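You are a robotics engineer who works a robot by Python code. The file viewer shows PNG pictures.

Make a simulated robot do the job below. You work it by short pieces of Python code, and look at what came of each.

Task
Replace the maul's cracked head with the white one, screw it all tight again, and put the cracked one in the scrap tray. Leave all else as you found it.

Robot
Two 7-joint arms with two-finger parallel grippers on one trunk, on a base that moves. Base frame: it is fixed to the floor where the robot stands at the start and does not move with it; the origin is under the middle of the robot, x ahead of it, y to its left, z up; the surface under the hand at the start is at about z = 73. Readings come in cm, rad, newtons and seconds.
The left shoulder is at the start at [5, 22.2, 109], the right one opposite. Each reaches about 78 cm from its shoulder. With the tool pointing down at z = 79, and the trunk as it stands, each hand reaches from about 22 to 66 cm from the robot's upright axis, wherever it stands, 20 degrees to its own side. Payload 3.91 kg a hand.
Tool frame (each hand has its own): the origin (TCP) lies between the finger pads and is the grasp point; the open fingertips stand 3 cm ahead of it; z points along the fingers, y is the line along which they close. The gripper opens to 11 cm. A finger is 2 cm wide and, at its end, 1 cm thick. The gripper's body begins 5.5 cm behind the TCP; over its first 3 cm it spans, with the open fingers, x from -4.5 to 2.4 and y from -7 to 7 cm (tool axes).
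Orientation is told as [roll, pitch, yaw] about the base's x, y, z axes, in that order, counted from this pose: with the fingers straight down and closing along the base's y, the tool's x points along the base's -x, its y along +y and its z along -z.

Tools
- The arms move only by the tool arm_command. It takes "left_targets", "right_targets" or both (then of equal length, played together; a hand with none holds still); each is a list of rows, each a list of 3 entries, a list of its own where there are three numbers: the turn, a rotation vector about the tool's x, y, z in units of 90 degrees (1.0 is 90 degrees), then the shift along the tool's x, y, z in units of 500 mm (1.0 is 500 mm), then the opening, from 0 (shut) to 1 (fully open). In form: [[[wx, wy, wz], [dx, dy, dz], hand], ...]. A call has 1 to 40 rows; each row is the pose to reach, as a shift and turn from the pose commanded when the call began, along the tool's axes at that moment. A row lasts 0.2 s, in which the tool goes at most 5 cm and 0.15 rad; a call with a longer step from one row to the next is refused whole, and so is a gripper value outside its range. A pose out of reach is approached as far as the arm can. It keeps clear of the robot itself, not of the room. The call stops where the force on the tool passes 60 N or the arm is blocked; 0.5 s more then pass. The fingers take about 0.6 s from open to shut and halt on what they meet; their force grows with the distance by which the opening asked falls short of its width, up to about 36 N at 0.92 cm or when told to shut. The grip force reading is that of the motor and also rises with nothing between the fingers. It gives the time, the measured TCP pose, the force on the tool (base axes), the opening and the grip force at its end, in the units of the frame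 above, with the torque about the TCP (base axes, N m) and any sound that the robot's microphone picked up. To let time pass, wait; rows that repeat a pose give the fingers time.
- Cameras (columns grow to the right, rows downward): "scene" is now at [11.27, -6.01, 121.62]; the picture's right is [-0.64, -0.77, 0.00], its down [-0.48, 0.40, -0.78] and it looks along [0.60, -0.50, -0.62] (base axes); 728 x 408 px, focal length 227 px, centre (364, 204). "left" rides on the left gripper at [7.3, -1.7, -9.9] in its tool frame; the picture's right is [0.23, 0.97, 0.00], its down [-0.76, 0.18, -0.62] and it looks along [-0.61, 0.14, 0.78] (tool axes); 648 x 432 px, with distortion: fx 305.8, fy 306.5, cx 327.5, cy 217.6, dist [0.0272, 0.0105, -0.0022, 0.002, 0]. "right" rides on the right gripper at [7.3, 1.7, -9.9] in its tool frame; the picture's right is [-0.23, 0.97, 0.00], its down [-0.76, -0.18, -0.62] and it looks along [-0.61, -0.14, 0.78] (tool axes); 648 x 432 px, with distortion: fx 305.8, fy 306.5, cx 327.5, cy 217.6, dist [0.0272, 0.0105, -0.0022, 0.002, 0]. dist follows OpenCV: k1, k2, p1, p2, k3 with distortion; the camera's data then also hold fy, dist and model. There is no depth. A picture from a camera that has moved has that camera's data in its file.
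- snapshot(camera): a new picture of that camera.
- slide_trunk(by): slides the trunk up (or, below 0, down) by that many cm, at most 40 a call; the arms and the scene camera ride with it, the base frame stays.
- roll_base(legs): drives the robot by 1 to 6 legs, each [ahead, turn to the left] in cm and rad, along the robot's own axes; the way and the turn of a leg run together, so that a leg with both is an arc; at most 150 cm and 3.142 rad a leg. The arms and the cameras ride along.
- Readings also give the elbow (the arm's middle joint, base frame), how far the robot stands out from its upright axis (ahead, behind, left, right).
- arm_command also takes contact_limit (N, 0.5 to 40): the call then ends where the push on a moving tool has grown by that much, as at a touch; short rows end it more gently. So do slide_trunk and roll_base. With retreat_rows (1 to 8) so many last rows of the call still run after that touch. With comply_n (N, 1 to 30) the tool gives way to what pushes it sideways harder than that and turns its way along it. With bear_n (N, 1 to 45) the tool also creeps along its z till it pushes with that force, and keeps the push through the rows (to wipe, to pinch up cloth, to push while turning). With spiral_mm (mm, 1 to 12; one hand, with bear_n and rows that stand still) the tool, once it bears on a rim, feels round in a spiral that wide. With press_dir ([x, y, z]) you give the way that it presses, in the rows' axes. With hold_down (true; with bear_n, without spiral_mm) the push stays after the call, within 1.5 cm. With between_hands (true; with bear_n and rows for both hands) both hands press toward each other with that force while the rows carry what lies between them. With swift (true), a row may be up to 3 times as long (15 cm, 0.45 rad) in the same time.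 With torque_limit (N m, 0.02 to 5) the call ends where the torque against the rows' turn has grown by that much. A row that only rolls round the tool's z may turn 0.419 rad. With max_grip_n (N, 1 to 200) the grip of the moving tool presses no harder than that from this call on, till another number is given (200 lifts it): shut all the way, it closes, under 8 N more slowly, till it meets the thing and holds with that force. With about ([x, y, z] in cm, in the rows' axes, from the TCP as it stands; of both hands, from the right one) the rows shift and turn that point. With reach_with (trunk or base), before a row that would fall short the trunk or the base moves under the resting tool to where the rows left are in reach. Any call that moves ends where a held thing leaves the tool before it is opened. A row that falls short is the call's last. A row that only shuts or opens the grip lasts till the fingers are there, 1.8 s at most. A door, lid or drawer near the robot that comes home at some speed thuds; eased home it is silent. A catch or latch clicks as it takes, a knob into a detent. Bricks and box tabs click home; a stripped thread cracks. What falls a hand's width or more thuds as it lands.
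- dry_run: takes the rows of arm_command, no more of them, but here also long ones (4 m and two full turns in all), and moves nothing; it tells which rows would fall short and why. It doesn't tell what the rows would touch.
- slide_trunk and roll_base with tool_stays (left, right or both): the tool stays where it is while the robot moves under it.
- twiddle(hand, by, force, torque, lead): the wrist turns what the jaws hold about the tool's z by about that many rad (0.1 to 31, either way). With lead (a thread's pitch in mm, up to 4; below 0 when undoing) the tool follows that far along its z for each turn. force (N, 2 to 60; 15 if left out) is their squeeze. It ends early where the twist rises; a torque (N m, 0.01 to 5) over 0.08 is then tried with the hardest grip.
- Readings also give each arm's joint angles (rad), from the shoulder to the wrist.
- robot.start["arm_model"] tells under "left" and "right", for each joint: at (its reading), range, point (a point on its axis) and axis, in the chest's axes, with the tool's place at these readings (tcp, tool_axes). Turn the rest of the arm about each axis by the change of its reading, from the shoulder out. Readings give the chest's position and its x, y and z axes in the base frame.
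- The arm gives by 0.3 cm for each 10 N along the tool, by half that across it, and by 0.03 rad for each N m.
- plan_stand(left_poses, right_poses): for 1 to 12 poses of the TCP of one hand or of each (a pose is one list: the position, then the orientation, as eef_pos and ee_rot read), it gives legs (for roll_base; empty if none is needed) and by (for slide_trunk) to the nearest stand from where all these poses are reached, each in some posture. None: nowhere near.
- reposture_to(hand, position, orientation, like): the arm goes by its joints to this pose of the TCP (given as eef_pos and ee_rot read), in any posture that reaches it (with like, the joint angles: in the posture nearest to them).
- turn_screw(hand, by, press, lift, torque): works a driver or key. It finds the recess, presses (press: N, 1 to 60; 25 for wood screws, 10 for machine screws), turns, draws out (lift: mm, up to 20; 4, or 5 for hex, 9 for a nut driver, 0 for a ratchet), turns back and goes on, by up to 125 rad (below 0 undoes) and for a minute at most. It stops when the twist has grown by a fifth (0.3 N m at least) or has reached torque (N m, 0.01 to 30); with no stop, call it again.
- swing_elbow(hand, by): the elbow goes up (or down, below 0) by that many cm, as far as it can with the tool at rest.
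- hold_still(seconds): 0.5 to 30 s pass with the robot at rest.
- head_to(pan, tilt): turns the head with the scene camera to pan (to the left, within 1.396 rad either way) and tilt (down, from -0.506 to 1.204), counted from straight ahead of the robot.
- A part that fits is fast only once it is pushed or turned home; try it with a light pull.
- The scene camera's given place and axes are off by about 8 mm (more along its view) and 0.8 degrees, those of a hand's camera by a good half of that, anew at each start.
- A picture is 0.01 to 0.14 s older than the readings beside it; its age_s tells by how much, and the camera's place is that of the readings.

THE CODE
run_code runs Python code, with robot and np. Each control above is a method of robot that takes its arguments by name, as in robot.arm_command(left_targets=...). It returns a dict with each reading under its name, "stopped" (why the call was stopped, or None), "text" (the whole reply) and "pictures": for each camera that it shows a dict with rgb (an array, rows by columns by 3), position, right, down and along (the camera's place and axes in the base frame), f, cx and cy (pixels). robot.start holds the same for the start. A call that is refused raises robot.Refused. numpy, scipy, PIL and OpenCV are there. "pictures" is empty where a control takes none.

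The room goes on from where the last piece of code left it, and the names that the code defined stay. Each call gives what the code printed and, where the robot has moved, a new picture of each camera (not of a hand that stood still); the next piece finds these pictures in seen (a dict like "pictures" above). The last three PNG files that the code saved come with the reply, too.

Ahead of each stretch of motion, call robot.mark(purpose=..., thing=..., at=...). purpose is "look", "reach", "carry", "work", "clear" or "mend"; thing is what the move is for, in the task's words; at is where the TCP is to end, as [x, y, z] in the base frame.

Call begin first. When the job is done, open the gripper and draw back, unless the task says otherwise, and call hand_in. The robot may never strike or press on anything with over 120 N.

Request:
begin()

```text
The code runs in /workdir/runs/start0.
clock: 0.0
left_eef_pos: [40.09, -4.29, 109.03]
left_ee_rot: [-0.002, -0.001, -0.001]
left_ft_force: [0.3, 0.5, -0.2]
left_ft_torque: [-0.01, 0.04, 0.02]
left_width: 11.0
left_finger_force: 0.0
left_joint angles: [1.967, 0.08, -1.44, 1.37, -1.208, 1.798, -1.784]
left_elbow: [32.34, 22.33, 120.89]
right_eef_pos: [33.76, -41.25, 110.29]
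right_ee_rot: [-0.001, 0.0, 0.0]
right_ft_force: [0.2, 0.5, -0.4]
right_ft_torque: [0.0, 0.02, 0.01]
right_width: 11.0
right_finger_force: 0.1
right_joint angles: [-0.058, 1.957, 0.443, 1.777, -1.1, 1.836, -2.773]
right_elbow: [7.66, -49.62, 121.1]
trunk travel left (down, up): [-33.2, 15.0]
robot x, y, heading: [0.13, 0.17, -0.003]
stands out: [44.6, 29.3, 29.3, 56.3]
chest position: [0.1, -0.04, 109.06]
chest axes: [[1.0, 0.0, 0.0], [0.0, 1.0, 0.0], [0.0, 0.0, 1.0]]
head pan, tilt: [-0.691, 0.67]
at 0 s; pictures: scene, right, left
```

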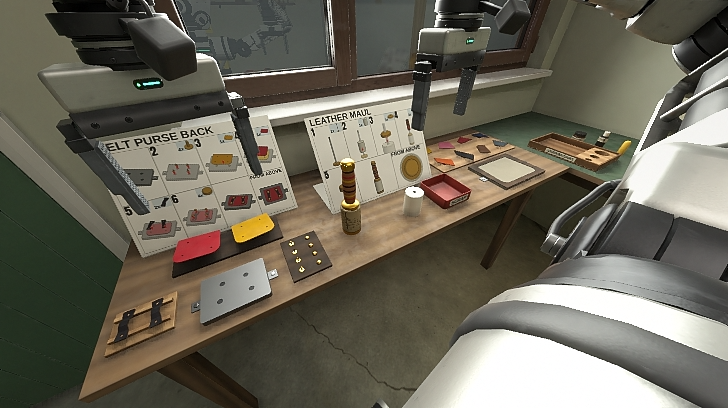

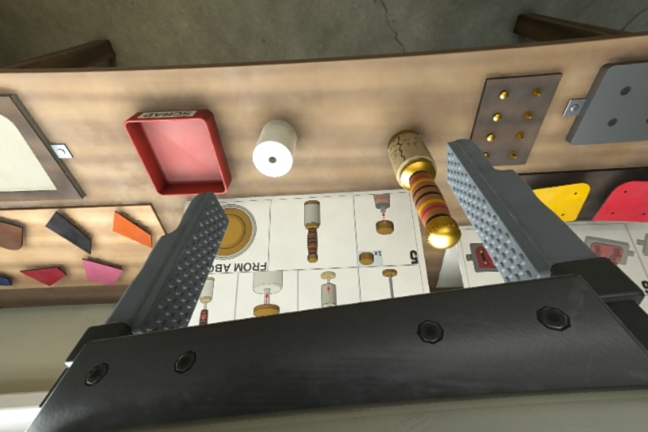

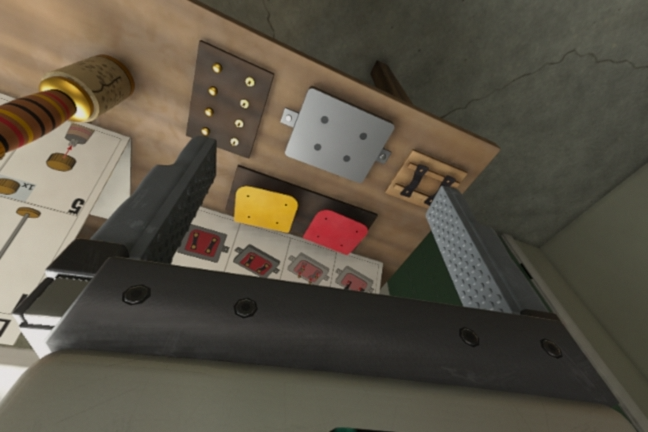

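```python
from PIL import Image
import cv2
P=robot.start['pictures']
print(robot.start.keys())
for k,v in P.items():
    print(k,{a:b for a,b in v.items() if a!='rgb'})
def crop(p,box,s,name):
    im=Image.fromarray(p['rgb'] if isinstance(p,dict) else p).crop(box)
    im=im.resize((int(im.width*s),int(im.height*s)),Image.LANCZOS); im.save(name)
crop(P['scene'],(290,90,490,250),6,'a.png')
crop(P['right'],(180,100,480,340),4,'b.png')
im=Image.open('b.png').rotate(180); im.save('b.png')
crop(P['left'],(0,30,200,280),4,'c.png')
print(robot.start['arm_model'])
```

```text
dict_keys(['stopped', 'text', 'clock', 'left_eef_pos', 'left_ee_rot', 'left_ft_force', 'left_ft_torque', 'left_width', 'left_finger_force', 'left_joint angles', 'left_elbow', 'right_eef_pos', 'right_ee_rot', 'right_ft_force', 'right_ft_torque', 'right_width', 'right_finger_force', 'right_joint angles', 'right_elbow', 'trunk travel left (down, up)', 'robot x, y, heading', 'stands out', 'chest position', 'chest axes', 'head pan, tilt', 'pictures', 'arm_model'])
scene {'position': array([ 11.27,  -6.01, 121.62]), 'right': array([-0.6373, -0.7706,  0.    ]), 'down': array([-0.4784,  0.3957, -0.7839]), 'along': array([ 0.6041, -0.4996, -0.6208]), 'f': 227.1, 'cx': 364.0, 'cy': 204.0, 'age_s': 0.014}
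right {'position': array([ 26.52, -39.52, 120.42]), 'right': array([ 2.258e-01,  9.741e-01, -2.000e-04]), 'down': array([ 0.7607, -0.1762,  0.6248]), 'along': array([ 0.6086, -0.1412, -0.7808]), 'f': 305.8, 'cx': 327.5, 'cy': 217.6, 'fy': 306.5, 'dist': array([ 0.0272,  0.0105, -0.0022,  0.002 ,  0.    ]), 'model': 'radial', 'age_s': 0.046}
left {'position': array([ 32.8 ,  -5.95, 118.73]), 'right': array([-2.288e-01,  9.735e-01, -8.000e-04]), 'down': array([0.7614, 0.1794, 0.6228]), 'along': array([ 0.6065,  0.1419, -0.7823]), 'f': 305.8, 'cx': 327.5, 'cy': 217.6, 'fy': 306.5, 'dist': array([ 0.0272,  0.0105, -0.0022,  0.002 ,  0.    ]), 'model': 'radial', 'age_s': 0.024}
{'left': {'at': [1.96646, 0.08046, -1.4399, 1.37078, -1.20707, 1.79717, -1.78303], 'range': [[-1.15192, 2.96706], [-0.40143, 2.56563], [-2.56563, 2.56563], [0.03491, 2.51327], [-2.86234, 2.86234], [-2.00713, 2.00713], [-3.00197, 3.00197]], 'point': [[5.0, 15.78, 0.0], [5.0, 22.22, 0.0], [13.21, 22.94, 3.43], [32.42, 22.64, 11.74], [36.1, 14.41, 14.5], [40.13, -4.25, 18.9], [40.13, -4.25, 13.4]], 'axis': [[0.0, -1.0, 0.0], [-0.3855, 0.0, 0.9227], [-0.9197, -0.0803, -0.3842], [0.3919, -0.1301, -0.9108], [-0.2055, 0.9526, -0.2245], [0.9775, 0.2108, -0.0001], [0.0001, 0.0, 1.0]], 'slides': [False, False, False, False, False, False, False], 'tcp': [40.13, -4.25, -0.1], 'tool_axes': [[-1.0, -0.0002, 0.0001], [-0.0002, 1.0, 0.0], [-0.0001, 0.0, -1.0]]}, 'right': {'at': [-0.0569, 1.95599, 0.44331, 1.77605, -1.10026, 1.83556, -2.77368], 'range': [[-1.15192, 2.96706], [-0.40143, 2.56563], [-2.56563, 2.56563], [0.03491, 2.51327], [-2.86234, 2.86234], [-2.00713, 2.00713], [-3.00197, 3.00197]], 'point': [[5.0, -15.78, 0.0], [5.0, -22.22, 0.0], [5.19, -30.5, 3.35], [7.49, -49.48, 11.85], [16.21, -48.04, 15.14], [33.84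, -41.25, 20.27], [33.85, -41.25, 14.77]], 'axis': [[0.0, -1.0, 0.0], [-0.9984, 0.0, 0.0569], [0.0214, -0.9267, 0.3751], [-0.3806, 0.3394, 0.8602], [0.9007, 0.3467, 0.2617], [-0.3592, 0.9332, 0.0], [0.0001, 0.0, -1.0]], 'slides': [False, False, False, False, False, False, False], 'tcp': [33.85, -41.25, 1.27], 'tool_axes': [[-1.0, 0.0004, -0.0001], [0.0004, 1.0, 0.0], [0.0001, 0.0, -1.0]]}}
at 0 s; pictures: a.png, b.png, c.png
```

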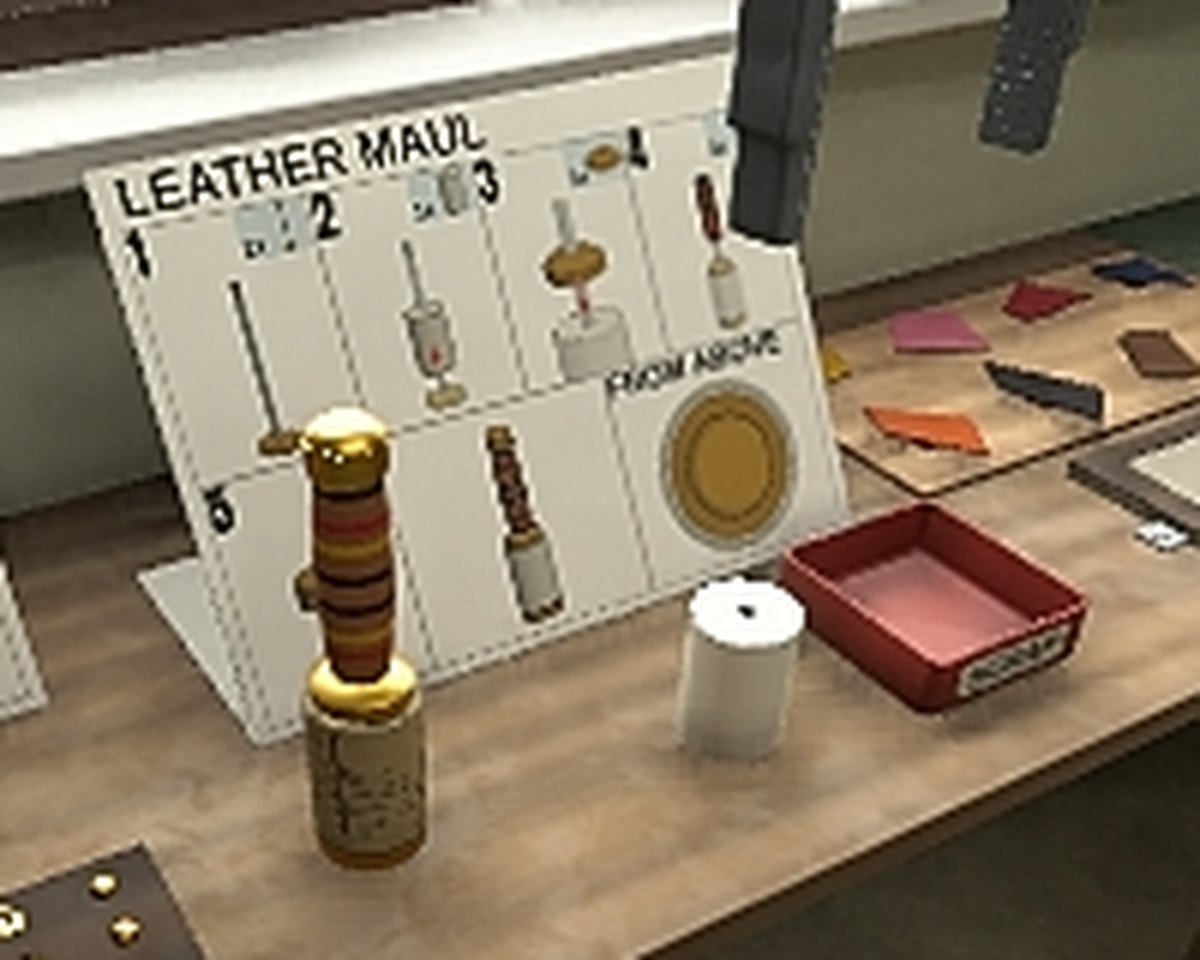

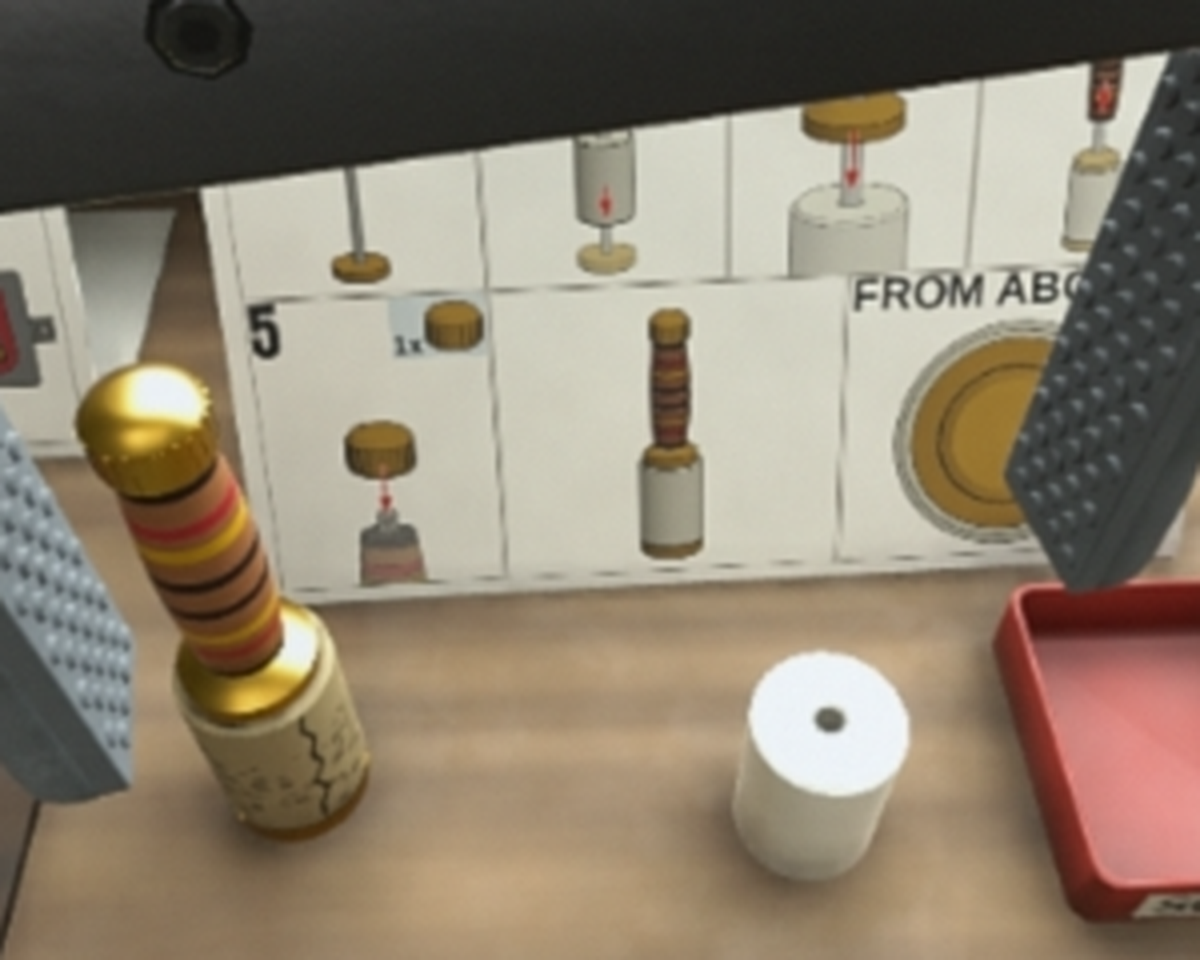

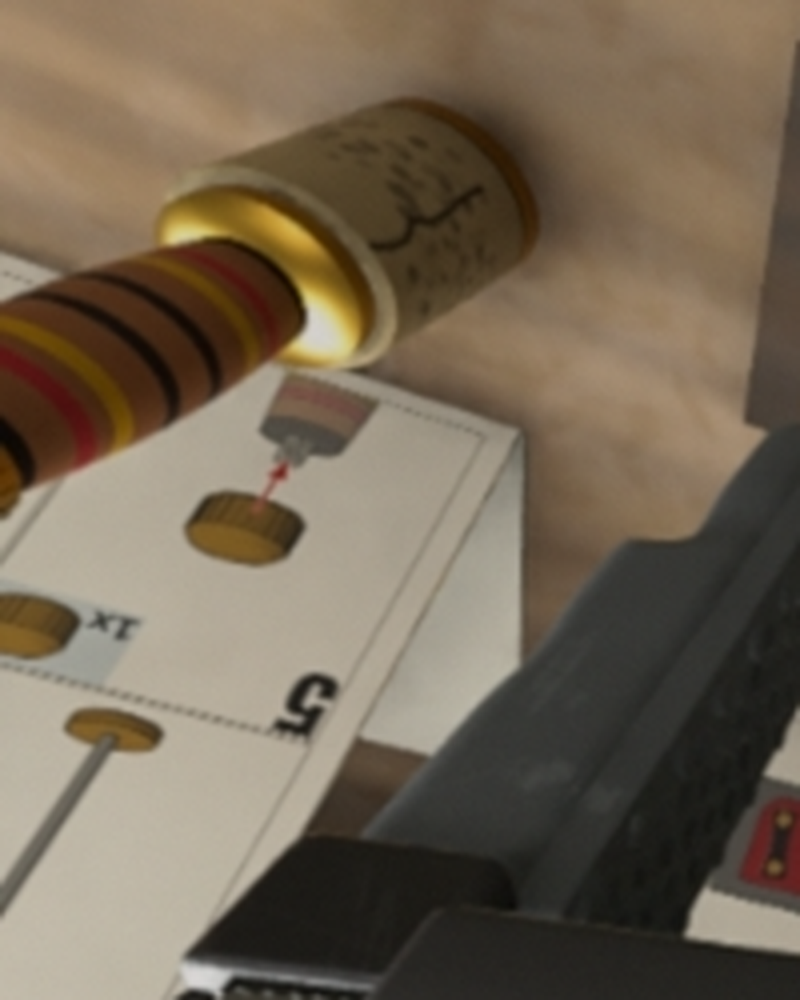

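```python
def ray(p,u,v):
    if 'dist' in p:
        K=np.array([[p['f'],0,p['cx']],[0,p['fy'],p['cy']],[0,0,1]])
        x,y=cv2.undistortPoints(np.array([[[u,v]]],float),K,np.array(p['dist']))[0,0]
    else:
        x=(u-p['cx'])/p['f'];y=(v-p['cy'])/p['f']
    d=np.array(p['along'])+x*np.array(p['right'])+y*np.array(p['down'])
    return np.array(p['position'],float),d/np.linalg.norm(d)
def onz(p,u,v,z):
    o,d=ray(p,u,v); return o+d*(z-o[2])/d[2]
def tri(*obs):
    A=np.zeros((3,3));b=np.zeros(3);rs=[]
    for p,u,v in obs:
        o,d=ray(p,u,v);M=np.eye(3)-np.outer(d,d);A+=M;b+=M@o;rs.append((o,M))
    X=np.linalg.solve(A,b)
    return X.round(2),[round(float(np.linalg.norm(M@(X-o))),2) for o,M in rs]
def proj(p,X):
    X=np.atleast_2d(np.array(X,float))-np.array(p['position'])
    c=np.stack([X@p['right'],X@p['down'],X@p['along']],1)
    if 'dist' in p:
        K=np.array([[p['f'],0,p['cx']],[0,p['fy'],p['cy']],[0,0,1]])
        return cv2.projectPoints(c,np.zeros(3),np.zeros(3),K,np.array(p['dist']))[0][:,0]
    return np.stack([p['cx']+p['f']*c[:,0]/c[:,2],p['cy']+p['f']*c[:,1]/c[:,2]],1)
from PIL import ImageDraw
def gcrop(p,box,s,name,step=10,pts=None,lines=None):
    im=Image.fromarray(p['rgb']).crop(box)
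    im=im.resize((int(im.width*s),int(im.height*s)),Image.BICUBIC)
    d=ImageDraw.Draw(im)
    for u in range((box[0]//step+1)*step,box[2],step):
        x=(u+.5-box[0])*s; d.line([x,0,x,8],fill=(0,255,255)); d.text((x-8,9),str(u),fill=(0,255,255))
    for v in range((box[1]//step+1)*step,box[3],step):
        y=(v+.5-box[1])*s; d.line([0,y,8,y],fill=(0,255,255)); d.text((10,y-5),str(v),fill=(0,255,255))
    for u in range((box[0]//step+1)*step,box[2],step):
        for v in range((box[1]//step+1)*step,box[3],step):
            x=(u+.5-box[0])*s;y=(v+.5-box[1])*s; d.point([x,y],fill=(0,255,255)); d.point([x+1,y],fill=(0,0,255))
    if pts is not None:
        for u,v in pts:
            x=(u+.5-box[0])*s;y=(v+.5-box[1])*s; d.ellipse([x-1,y-1,x+1,y+1],fill=(0,255,0))
    if lines is not None:
        for L in lines:
            d.line([((u+.5-box[0])*s,(v+.5-box[1])*s) for u,v in L],fill=(0,255,0))
    im.save(name)
gcrop(P['scene'],(325,145,435,245),10,'a.png')
gcrop(P['right'],(370,115,480,260),7,'b.png')
gcrop(P['right'],(115,100,315,205),6,'c.png')
```

```text
at 0 s; pictures: a.png, b.png, c.png
```

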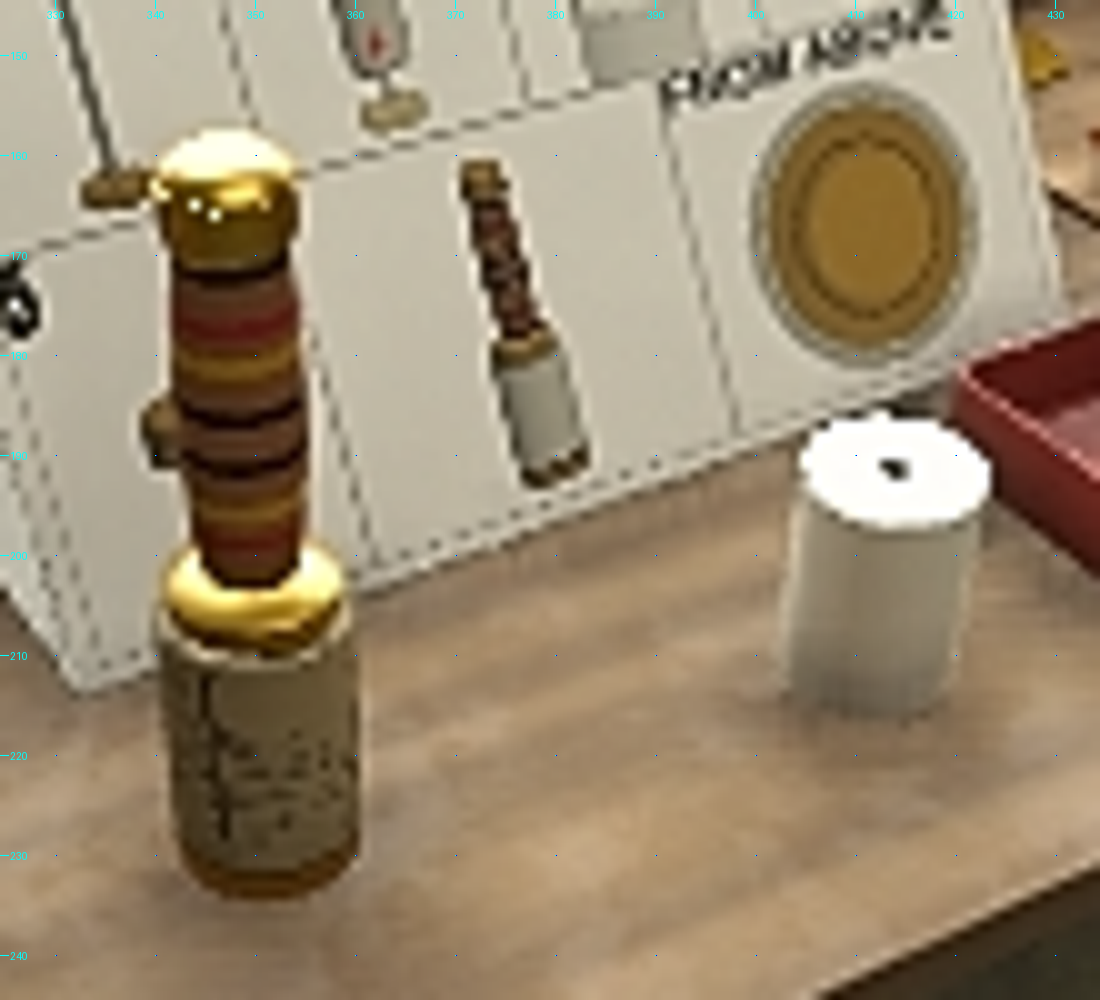

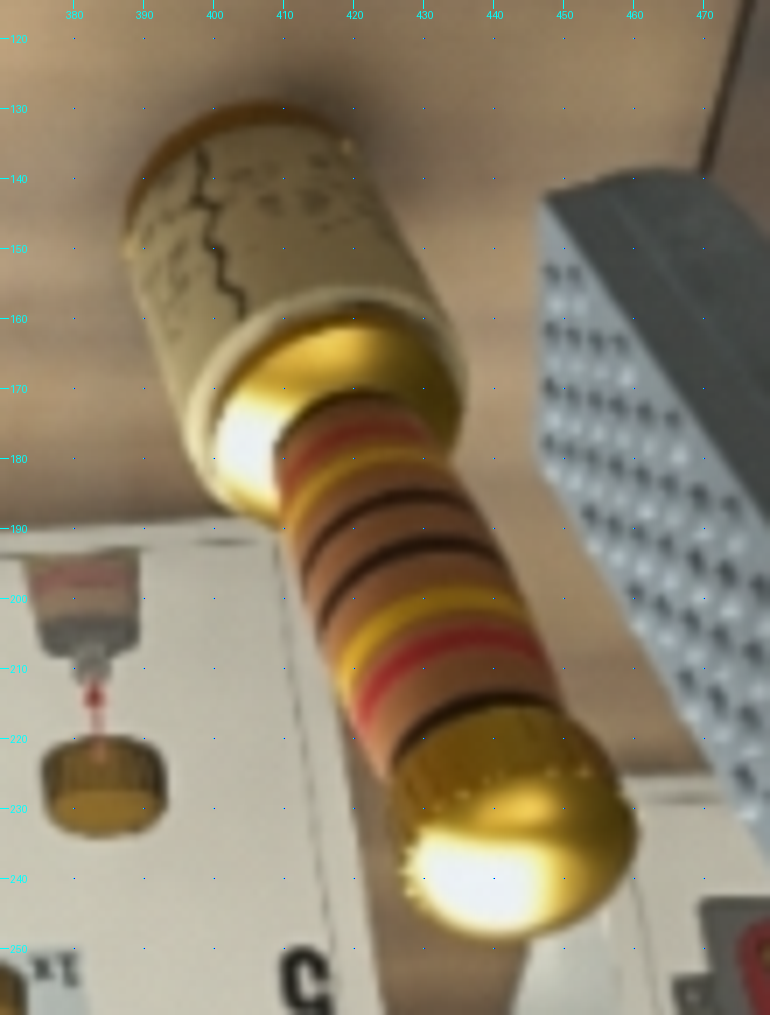

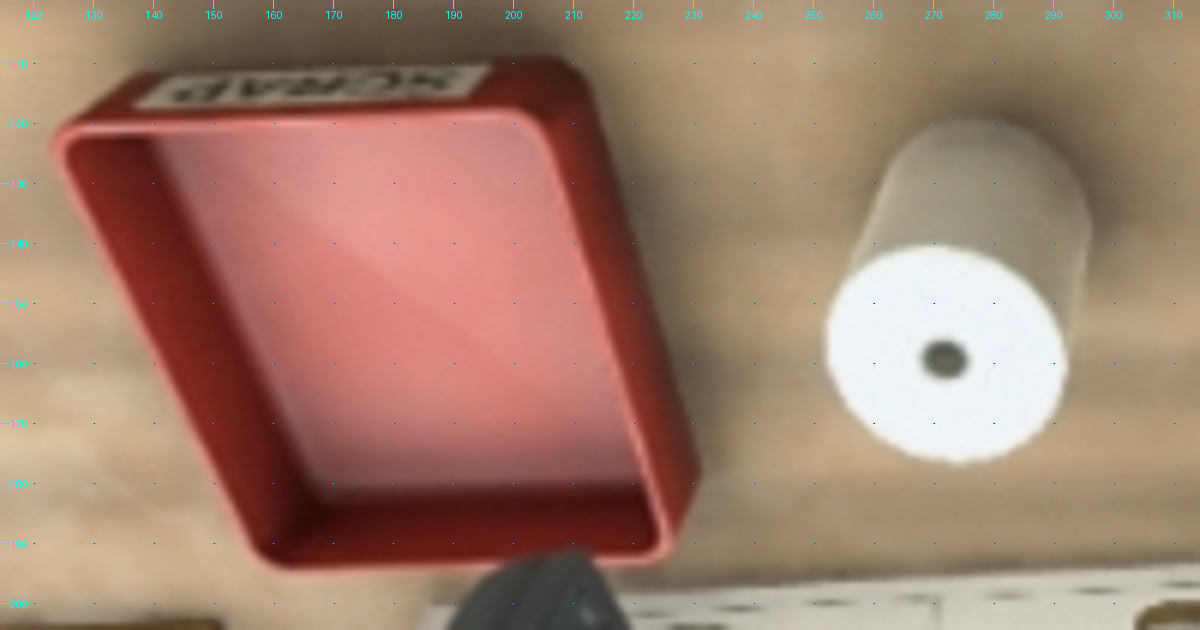

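```python
S,Rr,L=P['scene'],P['right'],P['left']
print('white top',tri((S,413.7,191.2),(Rr,271.8,159.3)))
print('nut top',tri((S,347,161),(Rr,443.5,236)))
print('head top ctr',tri((S,349.8,205),(Rr,416,173),(L,68.5,66.5)))
# studs
gcrop(Rr,(460,60,600,175),7,'a.png'); gcrop(L,(180,30,310,165),7,'b.png'); gcrop(S,(255,220,345,290),10,'c.png')
for nm,(u,v) in dict(t1=(124,121),t2=(204,118),t3=(226,192),t4=(158,195)).items(): print(nm,onz(Rr,u,v,76.5).round(1))
print('tray corner',tri((S,419.5,181.8),(Rr,226,192)))
for nm,(u,v) in dict(e1=(100,69),e2=(300,57),e3=(600,38),sheetL=(422,188),sheetM=(260,194),sheetR=(186,200)).items(): print(nm,onz(Rr,u,v,73).round(1))
for nm,(u,v) in dict(e1=(80,400),e2=(300,294),e3=(500,203),sheetL=(333,213.5),sheetR=(432,177)).items(): print(nm,onz(S,u,v,73).round(1))
```

```text
white top (array([ 43.54, -51.12,  83.95]), [0.14, 0.14])
nut top (array([ 49.69, -32.77,  97.16]), [0.02, 0.02])
head top ctr (array([ 48.8 , -32.1 ,  83.87]), [1.07, 1.31, 2.3])
t1 [ 36.7 -72.3  76.5]
t2 [ 38.7 -60.8  76.5]
t3 [ 51.3 -63.2  76.5]
t4 [ 49.3 -74.9  76.5]
tray corner (array([ 49.06, -61.22,  80.27]), [0.15, 0.15])
e1 [ 30.3 -73.3  73. ]
e2 [ 34.9 -45.4  73. ]
e3 [42.3 -6.5 73. ]
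sheetL [ 60.6 -29.6  73. ]
sheetM [ 55.2 -59.1  73. ]
sheetR [ 53.3 -73.2  73. ]
e1 [48.3 24.2 73. ]
e2 [ 42.3 -12.6  73. ]
e3 [ 29.  -81.8  73. ]
sheetL [ 61.2 -34.1  73. ]
sheetR [ 54.6 -77.6  73. ]
at 0 s; pictures: a.png, b.png, c.png
```

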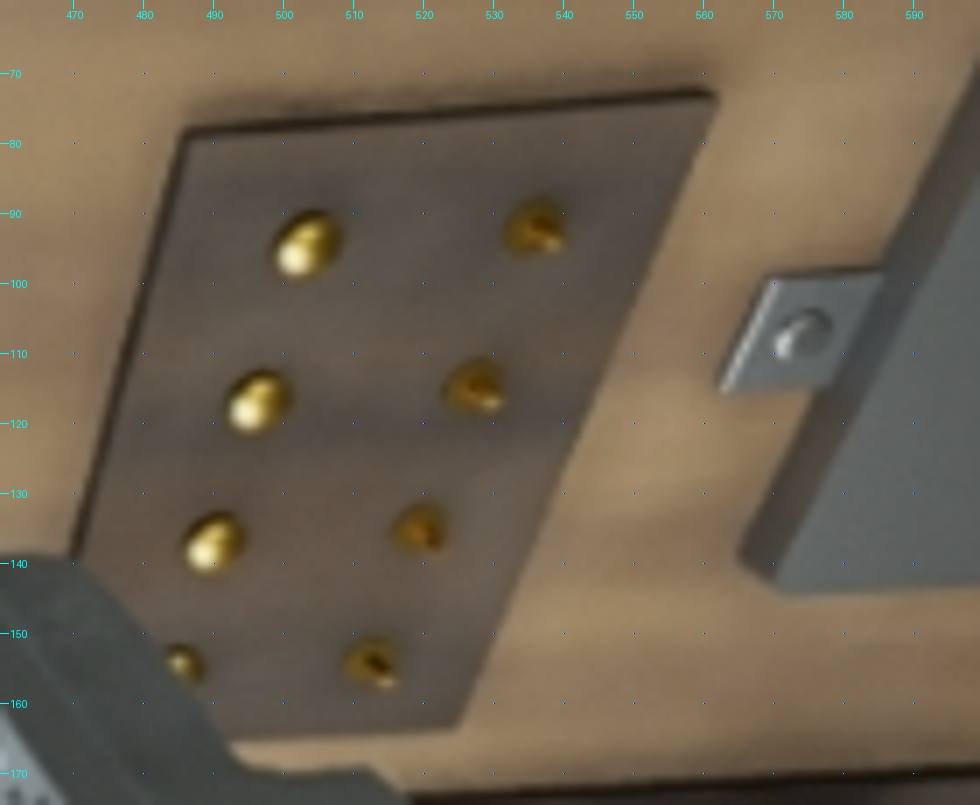

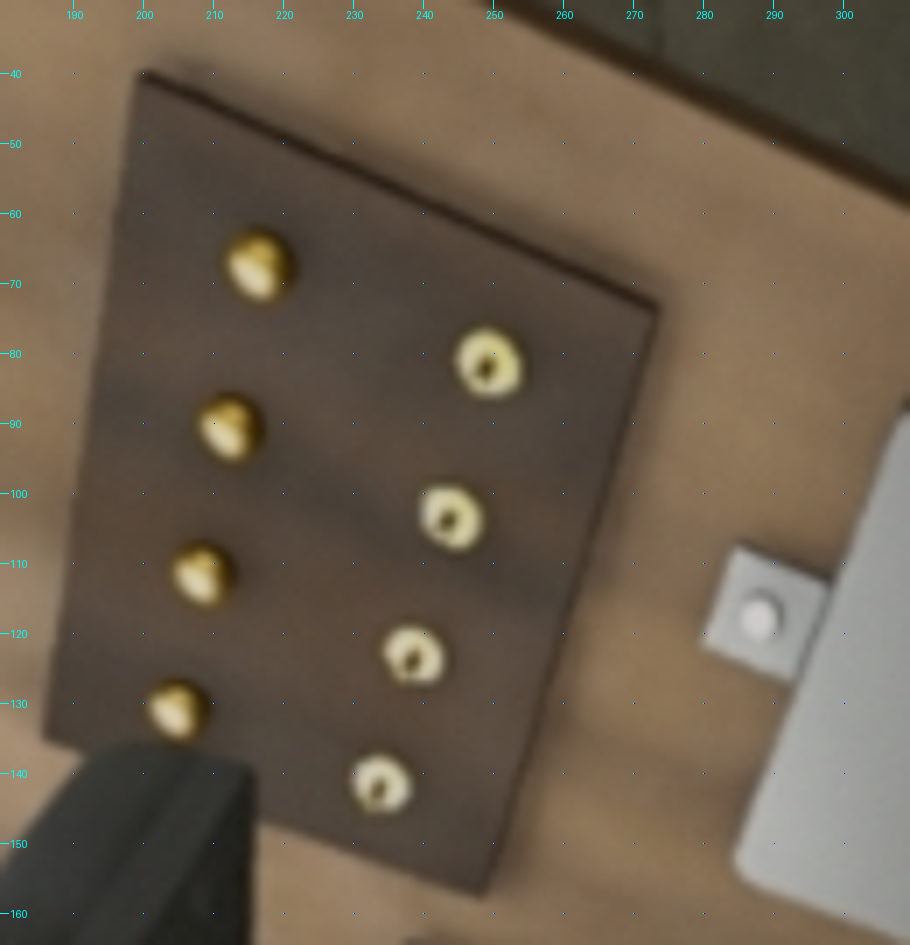

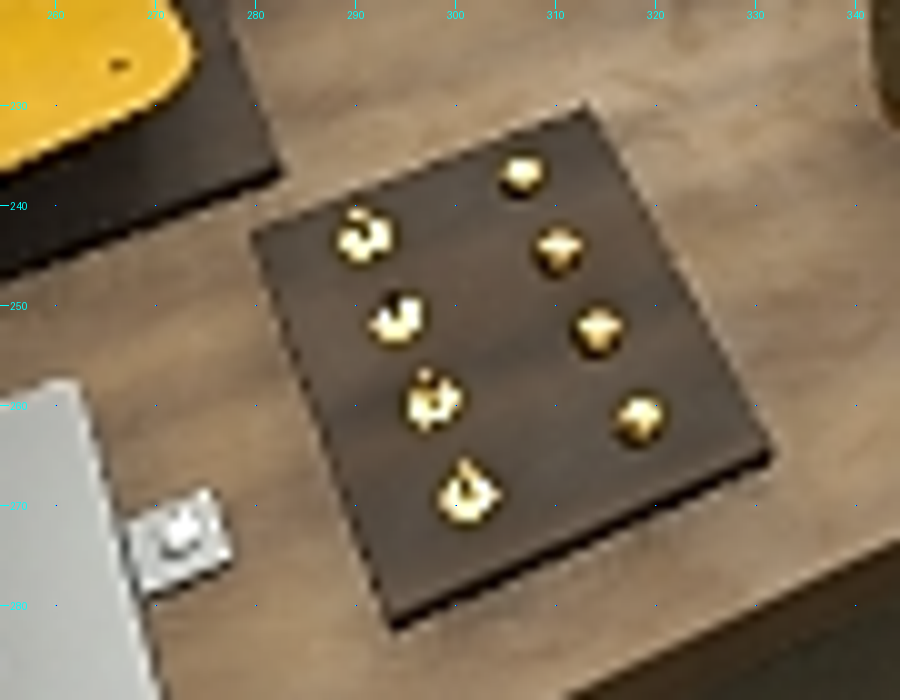

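```python
c=[((485.7,78.8),(199.3,40.3),(331.7,264.2)),((561.8,73.7),(273.3,74.3),(293.6,281.5)),((525,163.5),(248.3,157.5),(279.6,243)),((574,107.5),(288,118),(272.5,273))]
for r,l,s in c:
    print(tri((Rr,*r),(L,*l)),tri((Rr,*r),(S,*s)),tri((S,*s),(L,*l)),tri((Rr,*r),(L,*l),(S,*s)))
gcrop(L,(0,45,150,165),7,'b.png')
```

```text
(array([ 43.57, -20.4 ,  73.48]), [0.06, 0.06]) (array([ 42.5 , -21.6 ,  76.25]), [0.12, 0.12]) (array([ 43.21, -21.04,  74.8 ]), [1.02, 1.02]) (array([ 43.14, -20.99,  74.91]), [0.04, 1.02, 1.03])
(array([ 45.21, -10.68,  73.98]), [0.11, 0.11]) (array([ 44.09, -12.34,  76.38]), [0.26, 0.26]) (array([ 44.74, -11.57,  75.08]), [1.02, 1.02]) (array([ 44.71, -11.54,  75.26]), [0.1, 1.01, 1.04])
(array([ 58.57, -13.15,  74.13]), [0.22, 0.22]) (array([ 56.88, -14.64,  76.53]), [0.24, 0.24]) (array([ 57.48, -13.86,  75.57]), [0.99, 0.99]) (array([ 57.72, -13.9 ,  75.41]), [0.18, 1.0, 0.99])
(array([50.64, -7.86, 74.  ]), [0.1, 0.1]) (array([49.3 , -9.59, 76.31]), [0.23, 0.23]) (array([49.93, -8.75, 75.3 ]), [0.97, 0.97]) (array([49.99, -8.75, 75.28]), [0.08, 0.97, 0.98])
at 0 s; pictures: b.png
```

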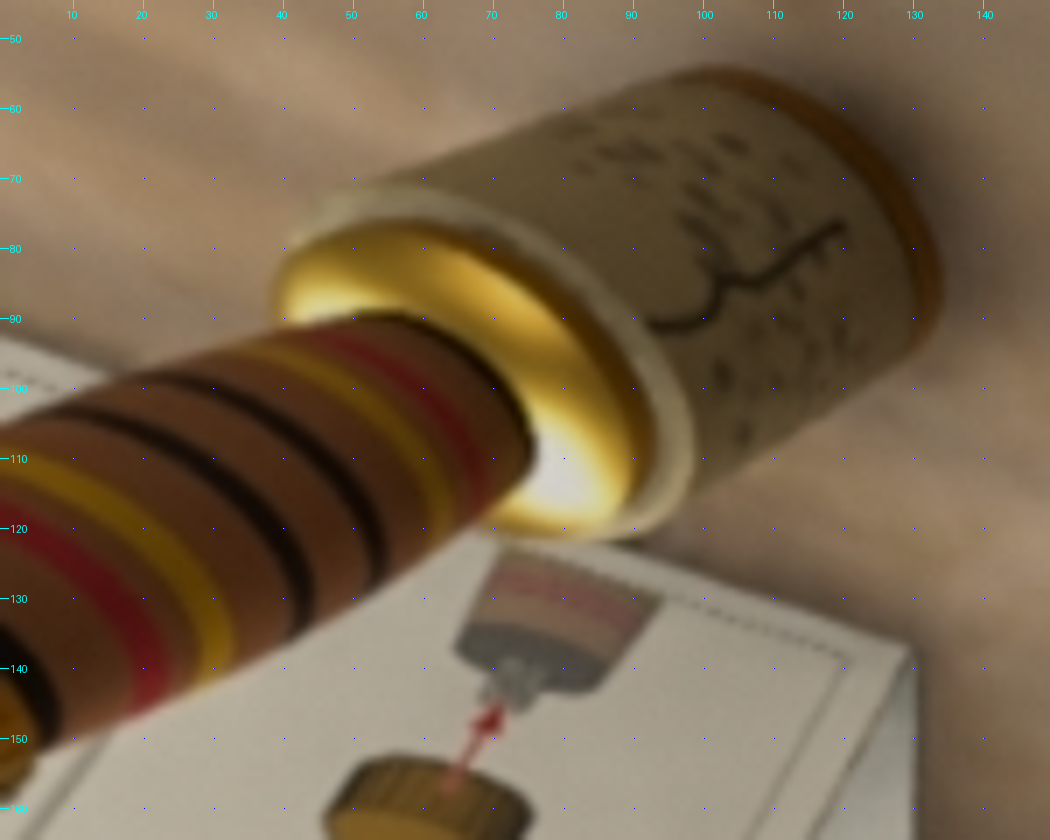

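```python
from scipy.spatial.transform import Rotation as Rot
from scipy.optimize import least_squares
def circ(c,r,z,n=60):
    t=np.linspace(0,2*np.pi,n); return np.stack([c[0]+r*np.cos(t),c[1]+r*np.sin(t),np.full(n,z)],1)
def cdist(p,pts,c,r,z):
    q=proj(p,circ(c,r,z,720)); out=[]
    for u in pts:
        d=np.linalg.norm(q-u,axis=1); i=d[:-1].argmin(); t=q[i+1]-q[i]; t/=np.linalg.norm(t)
        out.append(t[0]*(u[1]-q[i][1])-t[1]*(u[0]-q[i][0]))
    return out
def px(box,s,pts): return [np.array([box[0]+x/s-.5,box[1]+y/s-.5]) for x,y in pts]
Rtop=px((370,115),7,[(187,440),(200,388),(250,328),(300,298),(360,286),(420,305),(455,340),(466,385),(205,490),(240,515)])
Ltop=px((0,45),7,[(310,215),(350,190),(410,185),(500,212),(580,265),(650,345),(692,440),(683,500),(640,535),(580,542)])
Rbot=px((370,115),7,[(127,210),(150,160),(200,120),(260,101),(310,110)])
Lbot=px((0,45),7,[(700,68),(750,68),(820,100),(890,170),(935,250),(943,300)])
def f(x):
    c=x[:2]
    return cdist(Rr,Rtop,c,x[2],x[3])+cdist(L,Ltop,c,x[2],x[3])+cdist(Rr,Rbot,c,x[4],x[5])+cdist(L,Lbot,c,x[4],x[5])
s=least_squares(f,[50.5,-32,2.65,81.5,2.6,73]); print(s.x.round(2),np.round(s.fun,1))
Wtop=px((115,100),6,[(827,340),(850,275),(930,245),(1010,270),(1055,320),(1067,370),(1040,435),(960,463),(880,435),(840,390)])
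Wbot=px((115,100),6,[(890,170),(920,135),(975,119),(1030,135),(1075,180),(1090,220)])
s2=least_squares(lambda x:cdist(Rr,Wtop,x[:2],x[2],x[3])+cdist(Rr,Wbot,x[:2],x[2],s.x[5]),[46,-52,2.65,80.5]); print(s2.x.round(2),np.round(s2.fun,1))
o,d=ray(Rr,443.5,236); t=((s.x[:2]-o[:2])@d[:2])/(d[:2]@d[:2]); print('nut top',o+t*d)
AM=robot.start['arm_model']
def fk(side,q,full=False):
    m=AM[side];R=np.eye(3);t=np.zeros(3);pts=[];axs=[]
    for a,p,q0,qi in zip(m['axis'],m['point'],m['at'],q):
        a=np.array(a);a/=np.linalg.norm(a);p=np.array(p)
        pts.append(R@p+t);axs.append(R@a)
        Ri=Rot.from_rotvec(a*(qi-q0)).as_matrix()
        t=t+R@(p-Ri@p);R=R@Ri
    out=(R@np.array(m['tcp'])+t,R@np.array(m['tool_axes']).T)
    return out+(np.array(pts),np.array(axs)) if full else out
for sd in ('left','right'):
    a=fk(sd,np.zeros(7),True); print(sd,[x.round(2) for x in a])
gcrop(S,(30,0,290,230),4,'a.png',20); gcrop(S,(395,0,545,140),7,'b.png',20)
```

```text
[ 51.23 -32.23   2.8   81.94   2.9   73.35] [ 0.3 -1.2 -2.  -1.7 -1.3 -1.4 -0.8 -0.1  1.4  1.5 -0.1  0.7  1.2  1.4
  1.1  0.6  0.7  0.3 -0.6 -1.1 -0.7 -0.7 -0.9 -0.6 -0.7  0.5  1.4  1.3
  0.2 -0.1 -0.4]
[ 45.14 -51.98   2.86  80.87] [-0.2  0.4  0.  -0.2 -0.1  0.   0.5  0.2 -0.2 -0.2 -0.2  0.1  0.3 -0.
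 -0.3 -0.1]
nut top [ 51.25753371 -32.31163278  95.54922862]
left [array([  5.01,  22.22, -77.57]), array([[-1., -0.,  0.],
       [-0.,  1.,  0.],
       [-0.,  0., -1.]]), array([[  5.  ,  15.78,   0.  ],
       [  5.  ,  22.22,   0.  ],
       [  5.  ,  22.22,  -8.93],
       [  7.  ,  22.22, -29.76],
       [  5.01,  22.22, -38.98],
       [  5.  ,  22.22, -58.57],
       [  5.  ,  22.22, -64.07]]), array([[ 0., -1.,  0.],
       [ 1.,  0.,  0.],
       [-0.,  0.,  1.],
       [-0., -1.,  0.],
       [ 0.,  0.,  1.],
       [-0., -1., -0.],
       [-0., -0.,  1.]])]
right [array([  4.98, -22.21, -77.55]), array([[-1.,  0., -0.],
       [ 0.,  1.,  0.],
       [ 0.,  0., -1.]]), array([[  5.  , -15.78,   0.  ],
       [  5.  , -22.22,   0.  ],
       [  5.  , -22.22,  -8.93],
       [  7.  , -22.21, -29.76],
       [  5.  , -22.21, -38.98],
       [  4.99, -22.22, -58.55],
       [  4.98, -22.21, -64.05]]), array([[ 0., -1.,  0.],
       [-1.,  0.,  0.],
       [-0.,  0., -1.],
       [ 0., -1., -0.],
       [ 0.,  0., -1.],
       [-0., -1., -0.],
       [-0.,  0., -1.]])]
at 0 s; pictures: a.png, b.png
```

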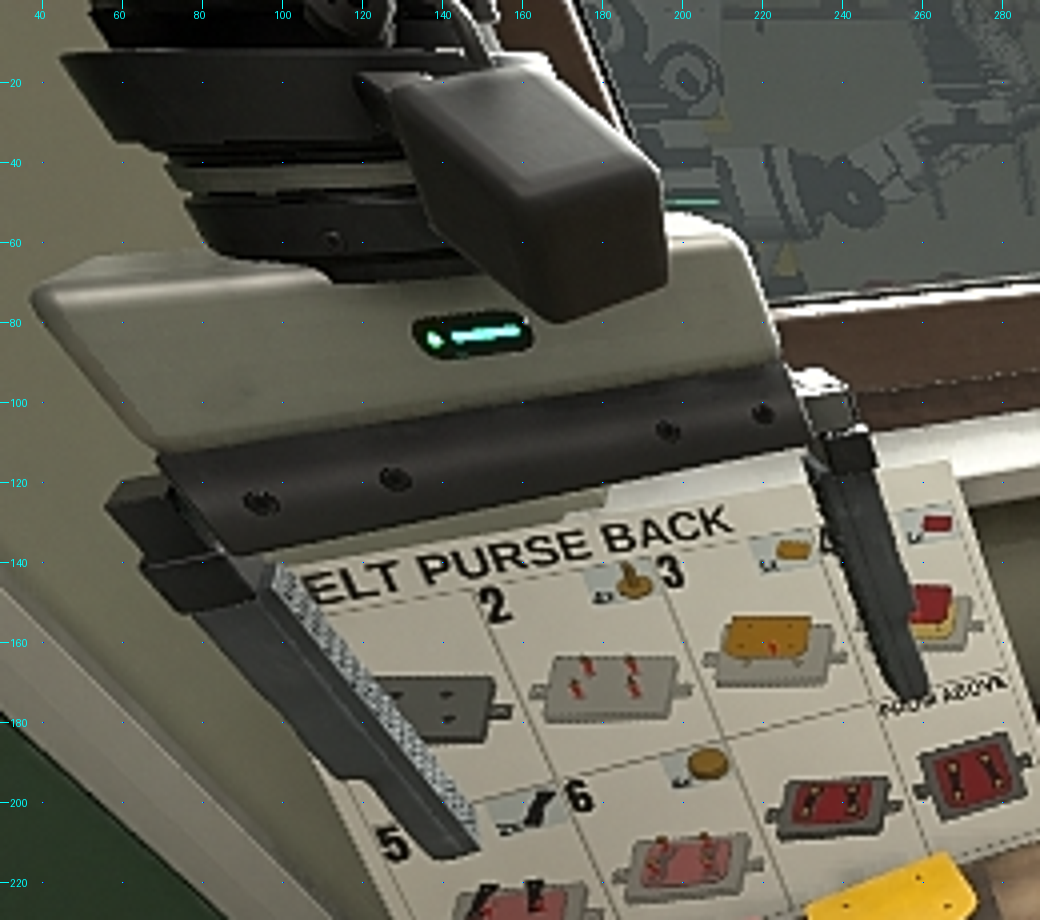

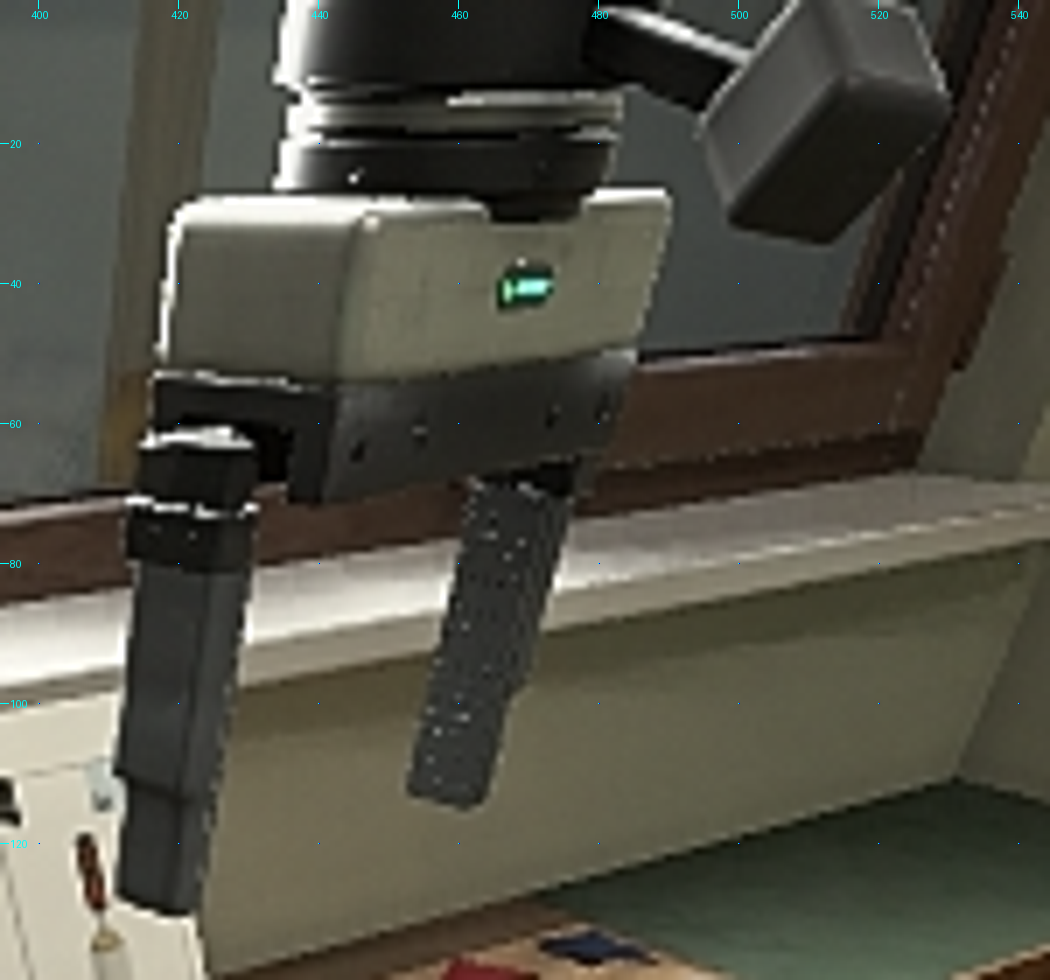

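```python
def ori(az,tilt):
    a,t=np.radians([az,tilt])
    z=np.array([np.cos(a)*np.cos(t),np.sin(a)*np.cos(t),-np.sin(t)]);x=np.array([np.cos(a)*np.sin(t),np.sin(a)*np.sin(t),np.cos(t)])
    return np.stack([x,np.cross(z,x),z],1)
R0=np.diag([-1.,1,-1])
def rpy2R(r): return Rot.from_euler('xyz',r).as_matrix()@R0
def R2rpy(R): return Rot.from_matrix(R@R0.T).as_euler('xyz')
def Rz(a): return Rot.from_rotvec([0,0,a]).as_matrix()
def rod(a,t):
    K=np.array([[0,-a[2],a[1]],[a[2],0,-a[0]],[-a[1],a[0],0]]);return np.eye(3)+np.sin(t)*K+(1-np.cos(t))*K@K
for sd in AM:
    AM[sd]['A']=np.array(AM[sd]['axis'])/np.linalg.norm(AM[sd]['axis'],axis=1)[:,None];AM[sd]['P']=np.array(AM[sd]['point'])
def fk(side,q,full=False):
    m=AM[side];R=np.eye(3);t=np.zeros(3);pts=[];axs=[]
    for a,p,q0,qi in zip(m['A'],m['P'],m['at'],q):
        pts.append(R@p+t);axs.append(R@a);Ri=rod(a,qi-q0);t=t+R@(p-Ri@p);R=R@Ri
    out=(R@np.array(m['tcp'])+t,R@np.array(m['tool_axes']).T)
    return out+(np.array(pts),np.array(axs)) if full else out
def ik(side,p,R,q0,it=60):
    rg=np.array(AM[side]['range']);mid=rg.mean(1);hw=(rg[:,1]-rg[:,0])/2;q=np.array(q0,float)
    for i in range(it):
        t,Rt,pts,axs=fk(side,q,True)
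        e=np.r_[(p-t)/30,Rot.from_matrix(R@Rt.T).as_rotvec()]
        J=np.vstack([np.cross(axs,t-pts).T/30,axs.T]);Ji=J.T@np.linalg.inv(J@J.T+1e-3*np.eye(6))
        g=-((q-mid)/hw)**5/hw
        dq=Ji@e+(np.eye(7)-Ji@J)@g*(0.6 if i<it-8 else 0)
        q=np.clip(q+dq*min(1,0.4/max(1e-9,abs(dq).max())),rg[:,0],rg[:,1])
    return q,np.linalg.norm(e),np.minimum(q-rg[:,0],rg[:,1]-q).min(),pts[3]
def evalstand(x,y,h,zc,poses):
    Rb=Rz(h);o=np.array([x,y,zc])
    for nm,sd,p,az,tl in poses:
        q0=[0.3,0.7,-0.3,1.6,0,0,0] if sd=='left' else [0.3,0.7,0.3,1.6,0,0,0]
        best=[]
        for d in ([0,0,0,0,0,-.5,0],[0,0,0,0,0,.5,0]):
            q,e,m,el=ik(sd,Rb.T@(np.array(p)-o),Rb.T@ori(az,tl),np.array(q0)+d)
            best.append((m-10*e,q,e,m,el))
        _,q,e,m,el=max(best,key=lambda b:b[0])
        print(f'{nm:8s}',q.round(2),round(e,3),'margin',round(m,2),'elbow',(Rb@el+o).round(0))
poses=[('hold','left',[51,-32,79],-65,20),('collar','left',[50.5,-30.5,83],-65,5),('colup','left',[50.5,-30.5,99],-65,5),('colback','left',[46,-20,99],-65,5),
('nut','right',[51,-32,97],30,90),('hup','right',[51,-32,106],30,90),('nutdn','right',[44,-42,76],30,90),('hdn','right',[53,-43,83],30,90),
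('head','right',[50,-32.5,80],20,25),('headup','right',[50,-32.5,104],20,25),('tray','right',[43,-68,80],-15,25),('white','right',[44,-52,80],0,25)]
for st in [(10,-27,-0.2,105),(7,-22,-0.35,105),(7,-30,-0.18,100)]:
    print(st);evalstand(*st,poses)
```

```text
(10, -27, -0.2, 105)
hold     [ 0.04  0.43 -0.48  2.11 -2.32  0.74 -0.4 ] 0.0 margin 0.41 elbow [25.  5. 78.]
collar   [ 0.61  0.95 -1.27  2.14 -0.92 -0.23 -1.35] 0.0 margin 0.37 elbow [35. 14. 90.]
colup    [ 1.33  1.07 -1.5   2.41  0.02 -0.41 -1.75] 0.0 margin 0.1 elbow [ 40.  15. 101.]
colback  [-0.26  1.04  0.21  2.51 -1.72  0.49 -0.19] 0.166 margin 0.0 elbow [23. 19. 90.]
nut      [ 2.01  0.13 -1.75  1.5  -1.12  1.49  0.59] 0.0 margin 0.52 elbow [ 37. -57. 117.]
hup      [ 2.2   0.09 -1.75  1.33 -0.94  1.62  0.48] 0.0 margin 0.38 elbow [ 34. -55. 122.]
nutdn    [ 1.46  0.53 -1.79  1.97 -1.77  1.36  0.74] 0.0 margin 0.55 elbow [ 34. -68. 102.]
hdn      [ 1.65  0.43 -1.77  1.63 -1.51  1.4   0.46] 0.0 margin 0.61 elbow [ 36. -66. 107.]
head     [ 0.83  0.52 -1.52  2.17 -0.18 -1.14 -1.88] 0.0 margin 0.35 elbow [ 27. -67.  87.]
headup   [ 1.83  0.5  -1.51  2.33  0.74 -1.3  -1.68] 0.0 margin 0.19 elbow [ 34. -67. 112.]
tray     [-0.97  1.93  0.06  2.32 -0.48 -1.06 -0.88] 0.0 margin 0.19 elbow [ 15. -79. 109.]
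white    [ 0.23  1.07 -0.98  2.45 -0.35 -1.05 -1.83] 0.0 margin 0.06 elbow [ 10. -75.  90.]
(7, -22, -0.35, 105)
hold     [ 0.96  0.89 -1.58  2.06 -0.26 -0.45 -1.76] 0.0 margin 0.46 elbow [42. 12. 93.]
collar   [ 0.62  0.94 -1.25  2.1  -0.82 -0.34 -1.41] 0.0 margin 0.41 elbow [38. 15. 90.]
colup    [ 1.26  1.07 -1.41  2.37  0.03 -0.51 -1.78] 0.0 margin 0.15 elbow [ 42.  16. 100.]
colback  [ 0.01  1.72 -0.3   2.51 -0.78 -0.32 -0.92] 0.193 margin 0.0 elbow [ 31.  24. 109.]
nut      [ 1.97  0.01 -1.76  1.25 -1.14  1.53  0.33] 0.0 margin 0.41 elbow [ 31. -52. 116.]
hup      [ 2.15 -0.05 -1.76  1.06 -0.96  1.67  0.21] 0.0 margin 0.33 elbow [ 29. -50. 121.]
nutdn    [ 1.47  0.43 -1.77  1.72 -1.71  1.35  0.45] 0.0 margin 0.66 elbow [ 27. -64. 102.]
hdn      [ 1.62  0.25 -1.76  1.3  -1.48  1.42  0.17] 0.0 margin 0.59 elbow [ 30. -60. 106.]
head     [ 0.16  0.09 -0.66  2.01 -2.86  0.94  0.05] 0.154 margin 0.0 elbow [ 10. -48.  76.]
headup   [ 1.75  0.51 -1.49  2.16  0.77 -1.05 -1.91] 0.0 margin 0.35 elbow [ 25. -66. 110.]
tray     [ 0.47  1.25 -0.93  2.05 -0.07 -0.65 -1.75] 0.0 margin 0.46 elbow [  0. -73.  96.]
white    [ 0.66  1.03 -1.24  2.23 -0.14 -0.84 -1.84] 0.0 margin 0.28 elbow [  6. -71.  92.]
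(7, -30, -0.18, 100)
hold     [ 0.32  0.7  -0.62  2.13 -2.19  0.66 -0.16] 0.0 margin 0.38 elbow [28.  7. 78.]
collar   [ 0.87  1.06 -1.36  2.17 -0.88 -0.16 -1.18] 0.0 margin 0.35 elbow [33. 13. 90.]
colup    [ 1.72  1.15 -1.71  2.32  0.25 -0.22 -1.76] 0.0 margin 0.19 elbow [ 34.  14. 102.]
colback  [-0.15  1.25  0.32  2.47 -1.33  0.45 -0.3 ] 0.0 margin 0.04 elbow [22. 19. 91.]
nut      [ 2.09 -0.01 -1.75  1.21 -1.03  1.59  0.48] 0.0 margin 0.39 elbow [ 34. -55. 114.]
hup      [ 2.25 -0.09 -1.77  0.95 -0.88  1.77  0.34] 0.0 margin 0.24 elbow [ 32. -52. 118.]
nutdn    [ 1.62  0.43 -1.79  1.87 -1.59  1.37  0.74] 0.0 margin 0.64 elbow [ 33. -68. 101.]
hdn      [ 1.77  0.31 -1.78  1.47 -1.37  1.44  0.42] 0.0 margin 0.56 elbow [ 35. -65. 105.]
head     [ 1.02  0.41 -1.5   2.13  0.   -1.24 -1.88] 0.0 margin 0.38 elbow [ 30. -67.  85.]
headup   [ 1.96  0.41 -1.48  2.13  0.9  -1.25 -1.74] 0.0 margin 0.39 elbow [ 32. -67. 111.]
tray     [-0.83  2.01  0.14  2.42 -0.21 -1.09 -0.98] 0.0 margin 0.09 elbow [ 14. -81. 107.]
white    [ 0.53  0.96 -1.08  2.5  -0.14 -1.28 -1.91] 0.0 margin 0.01 elbow [ 14. -78.  84.]
at 0 s; pictures: none, as the robot has not moved
```

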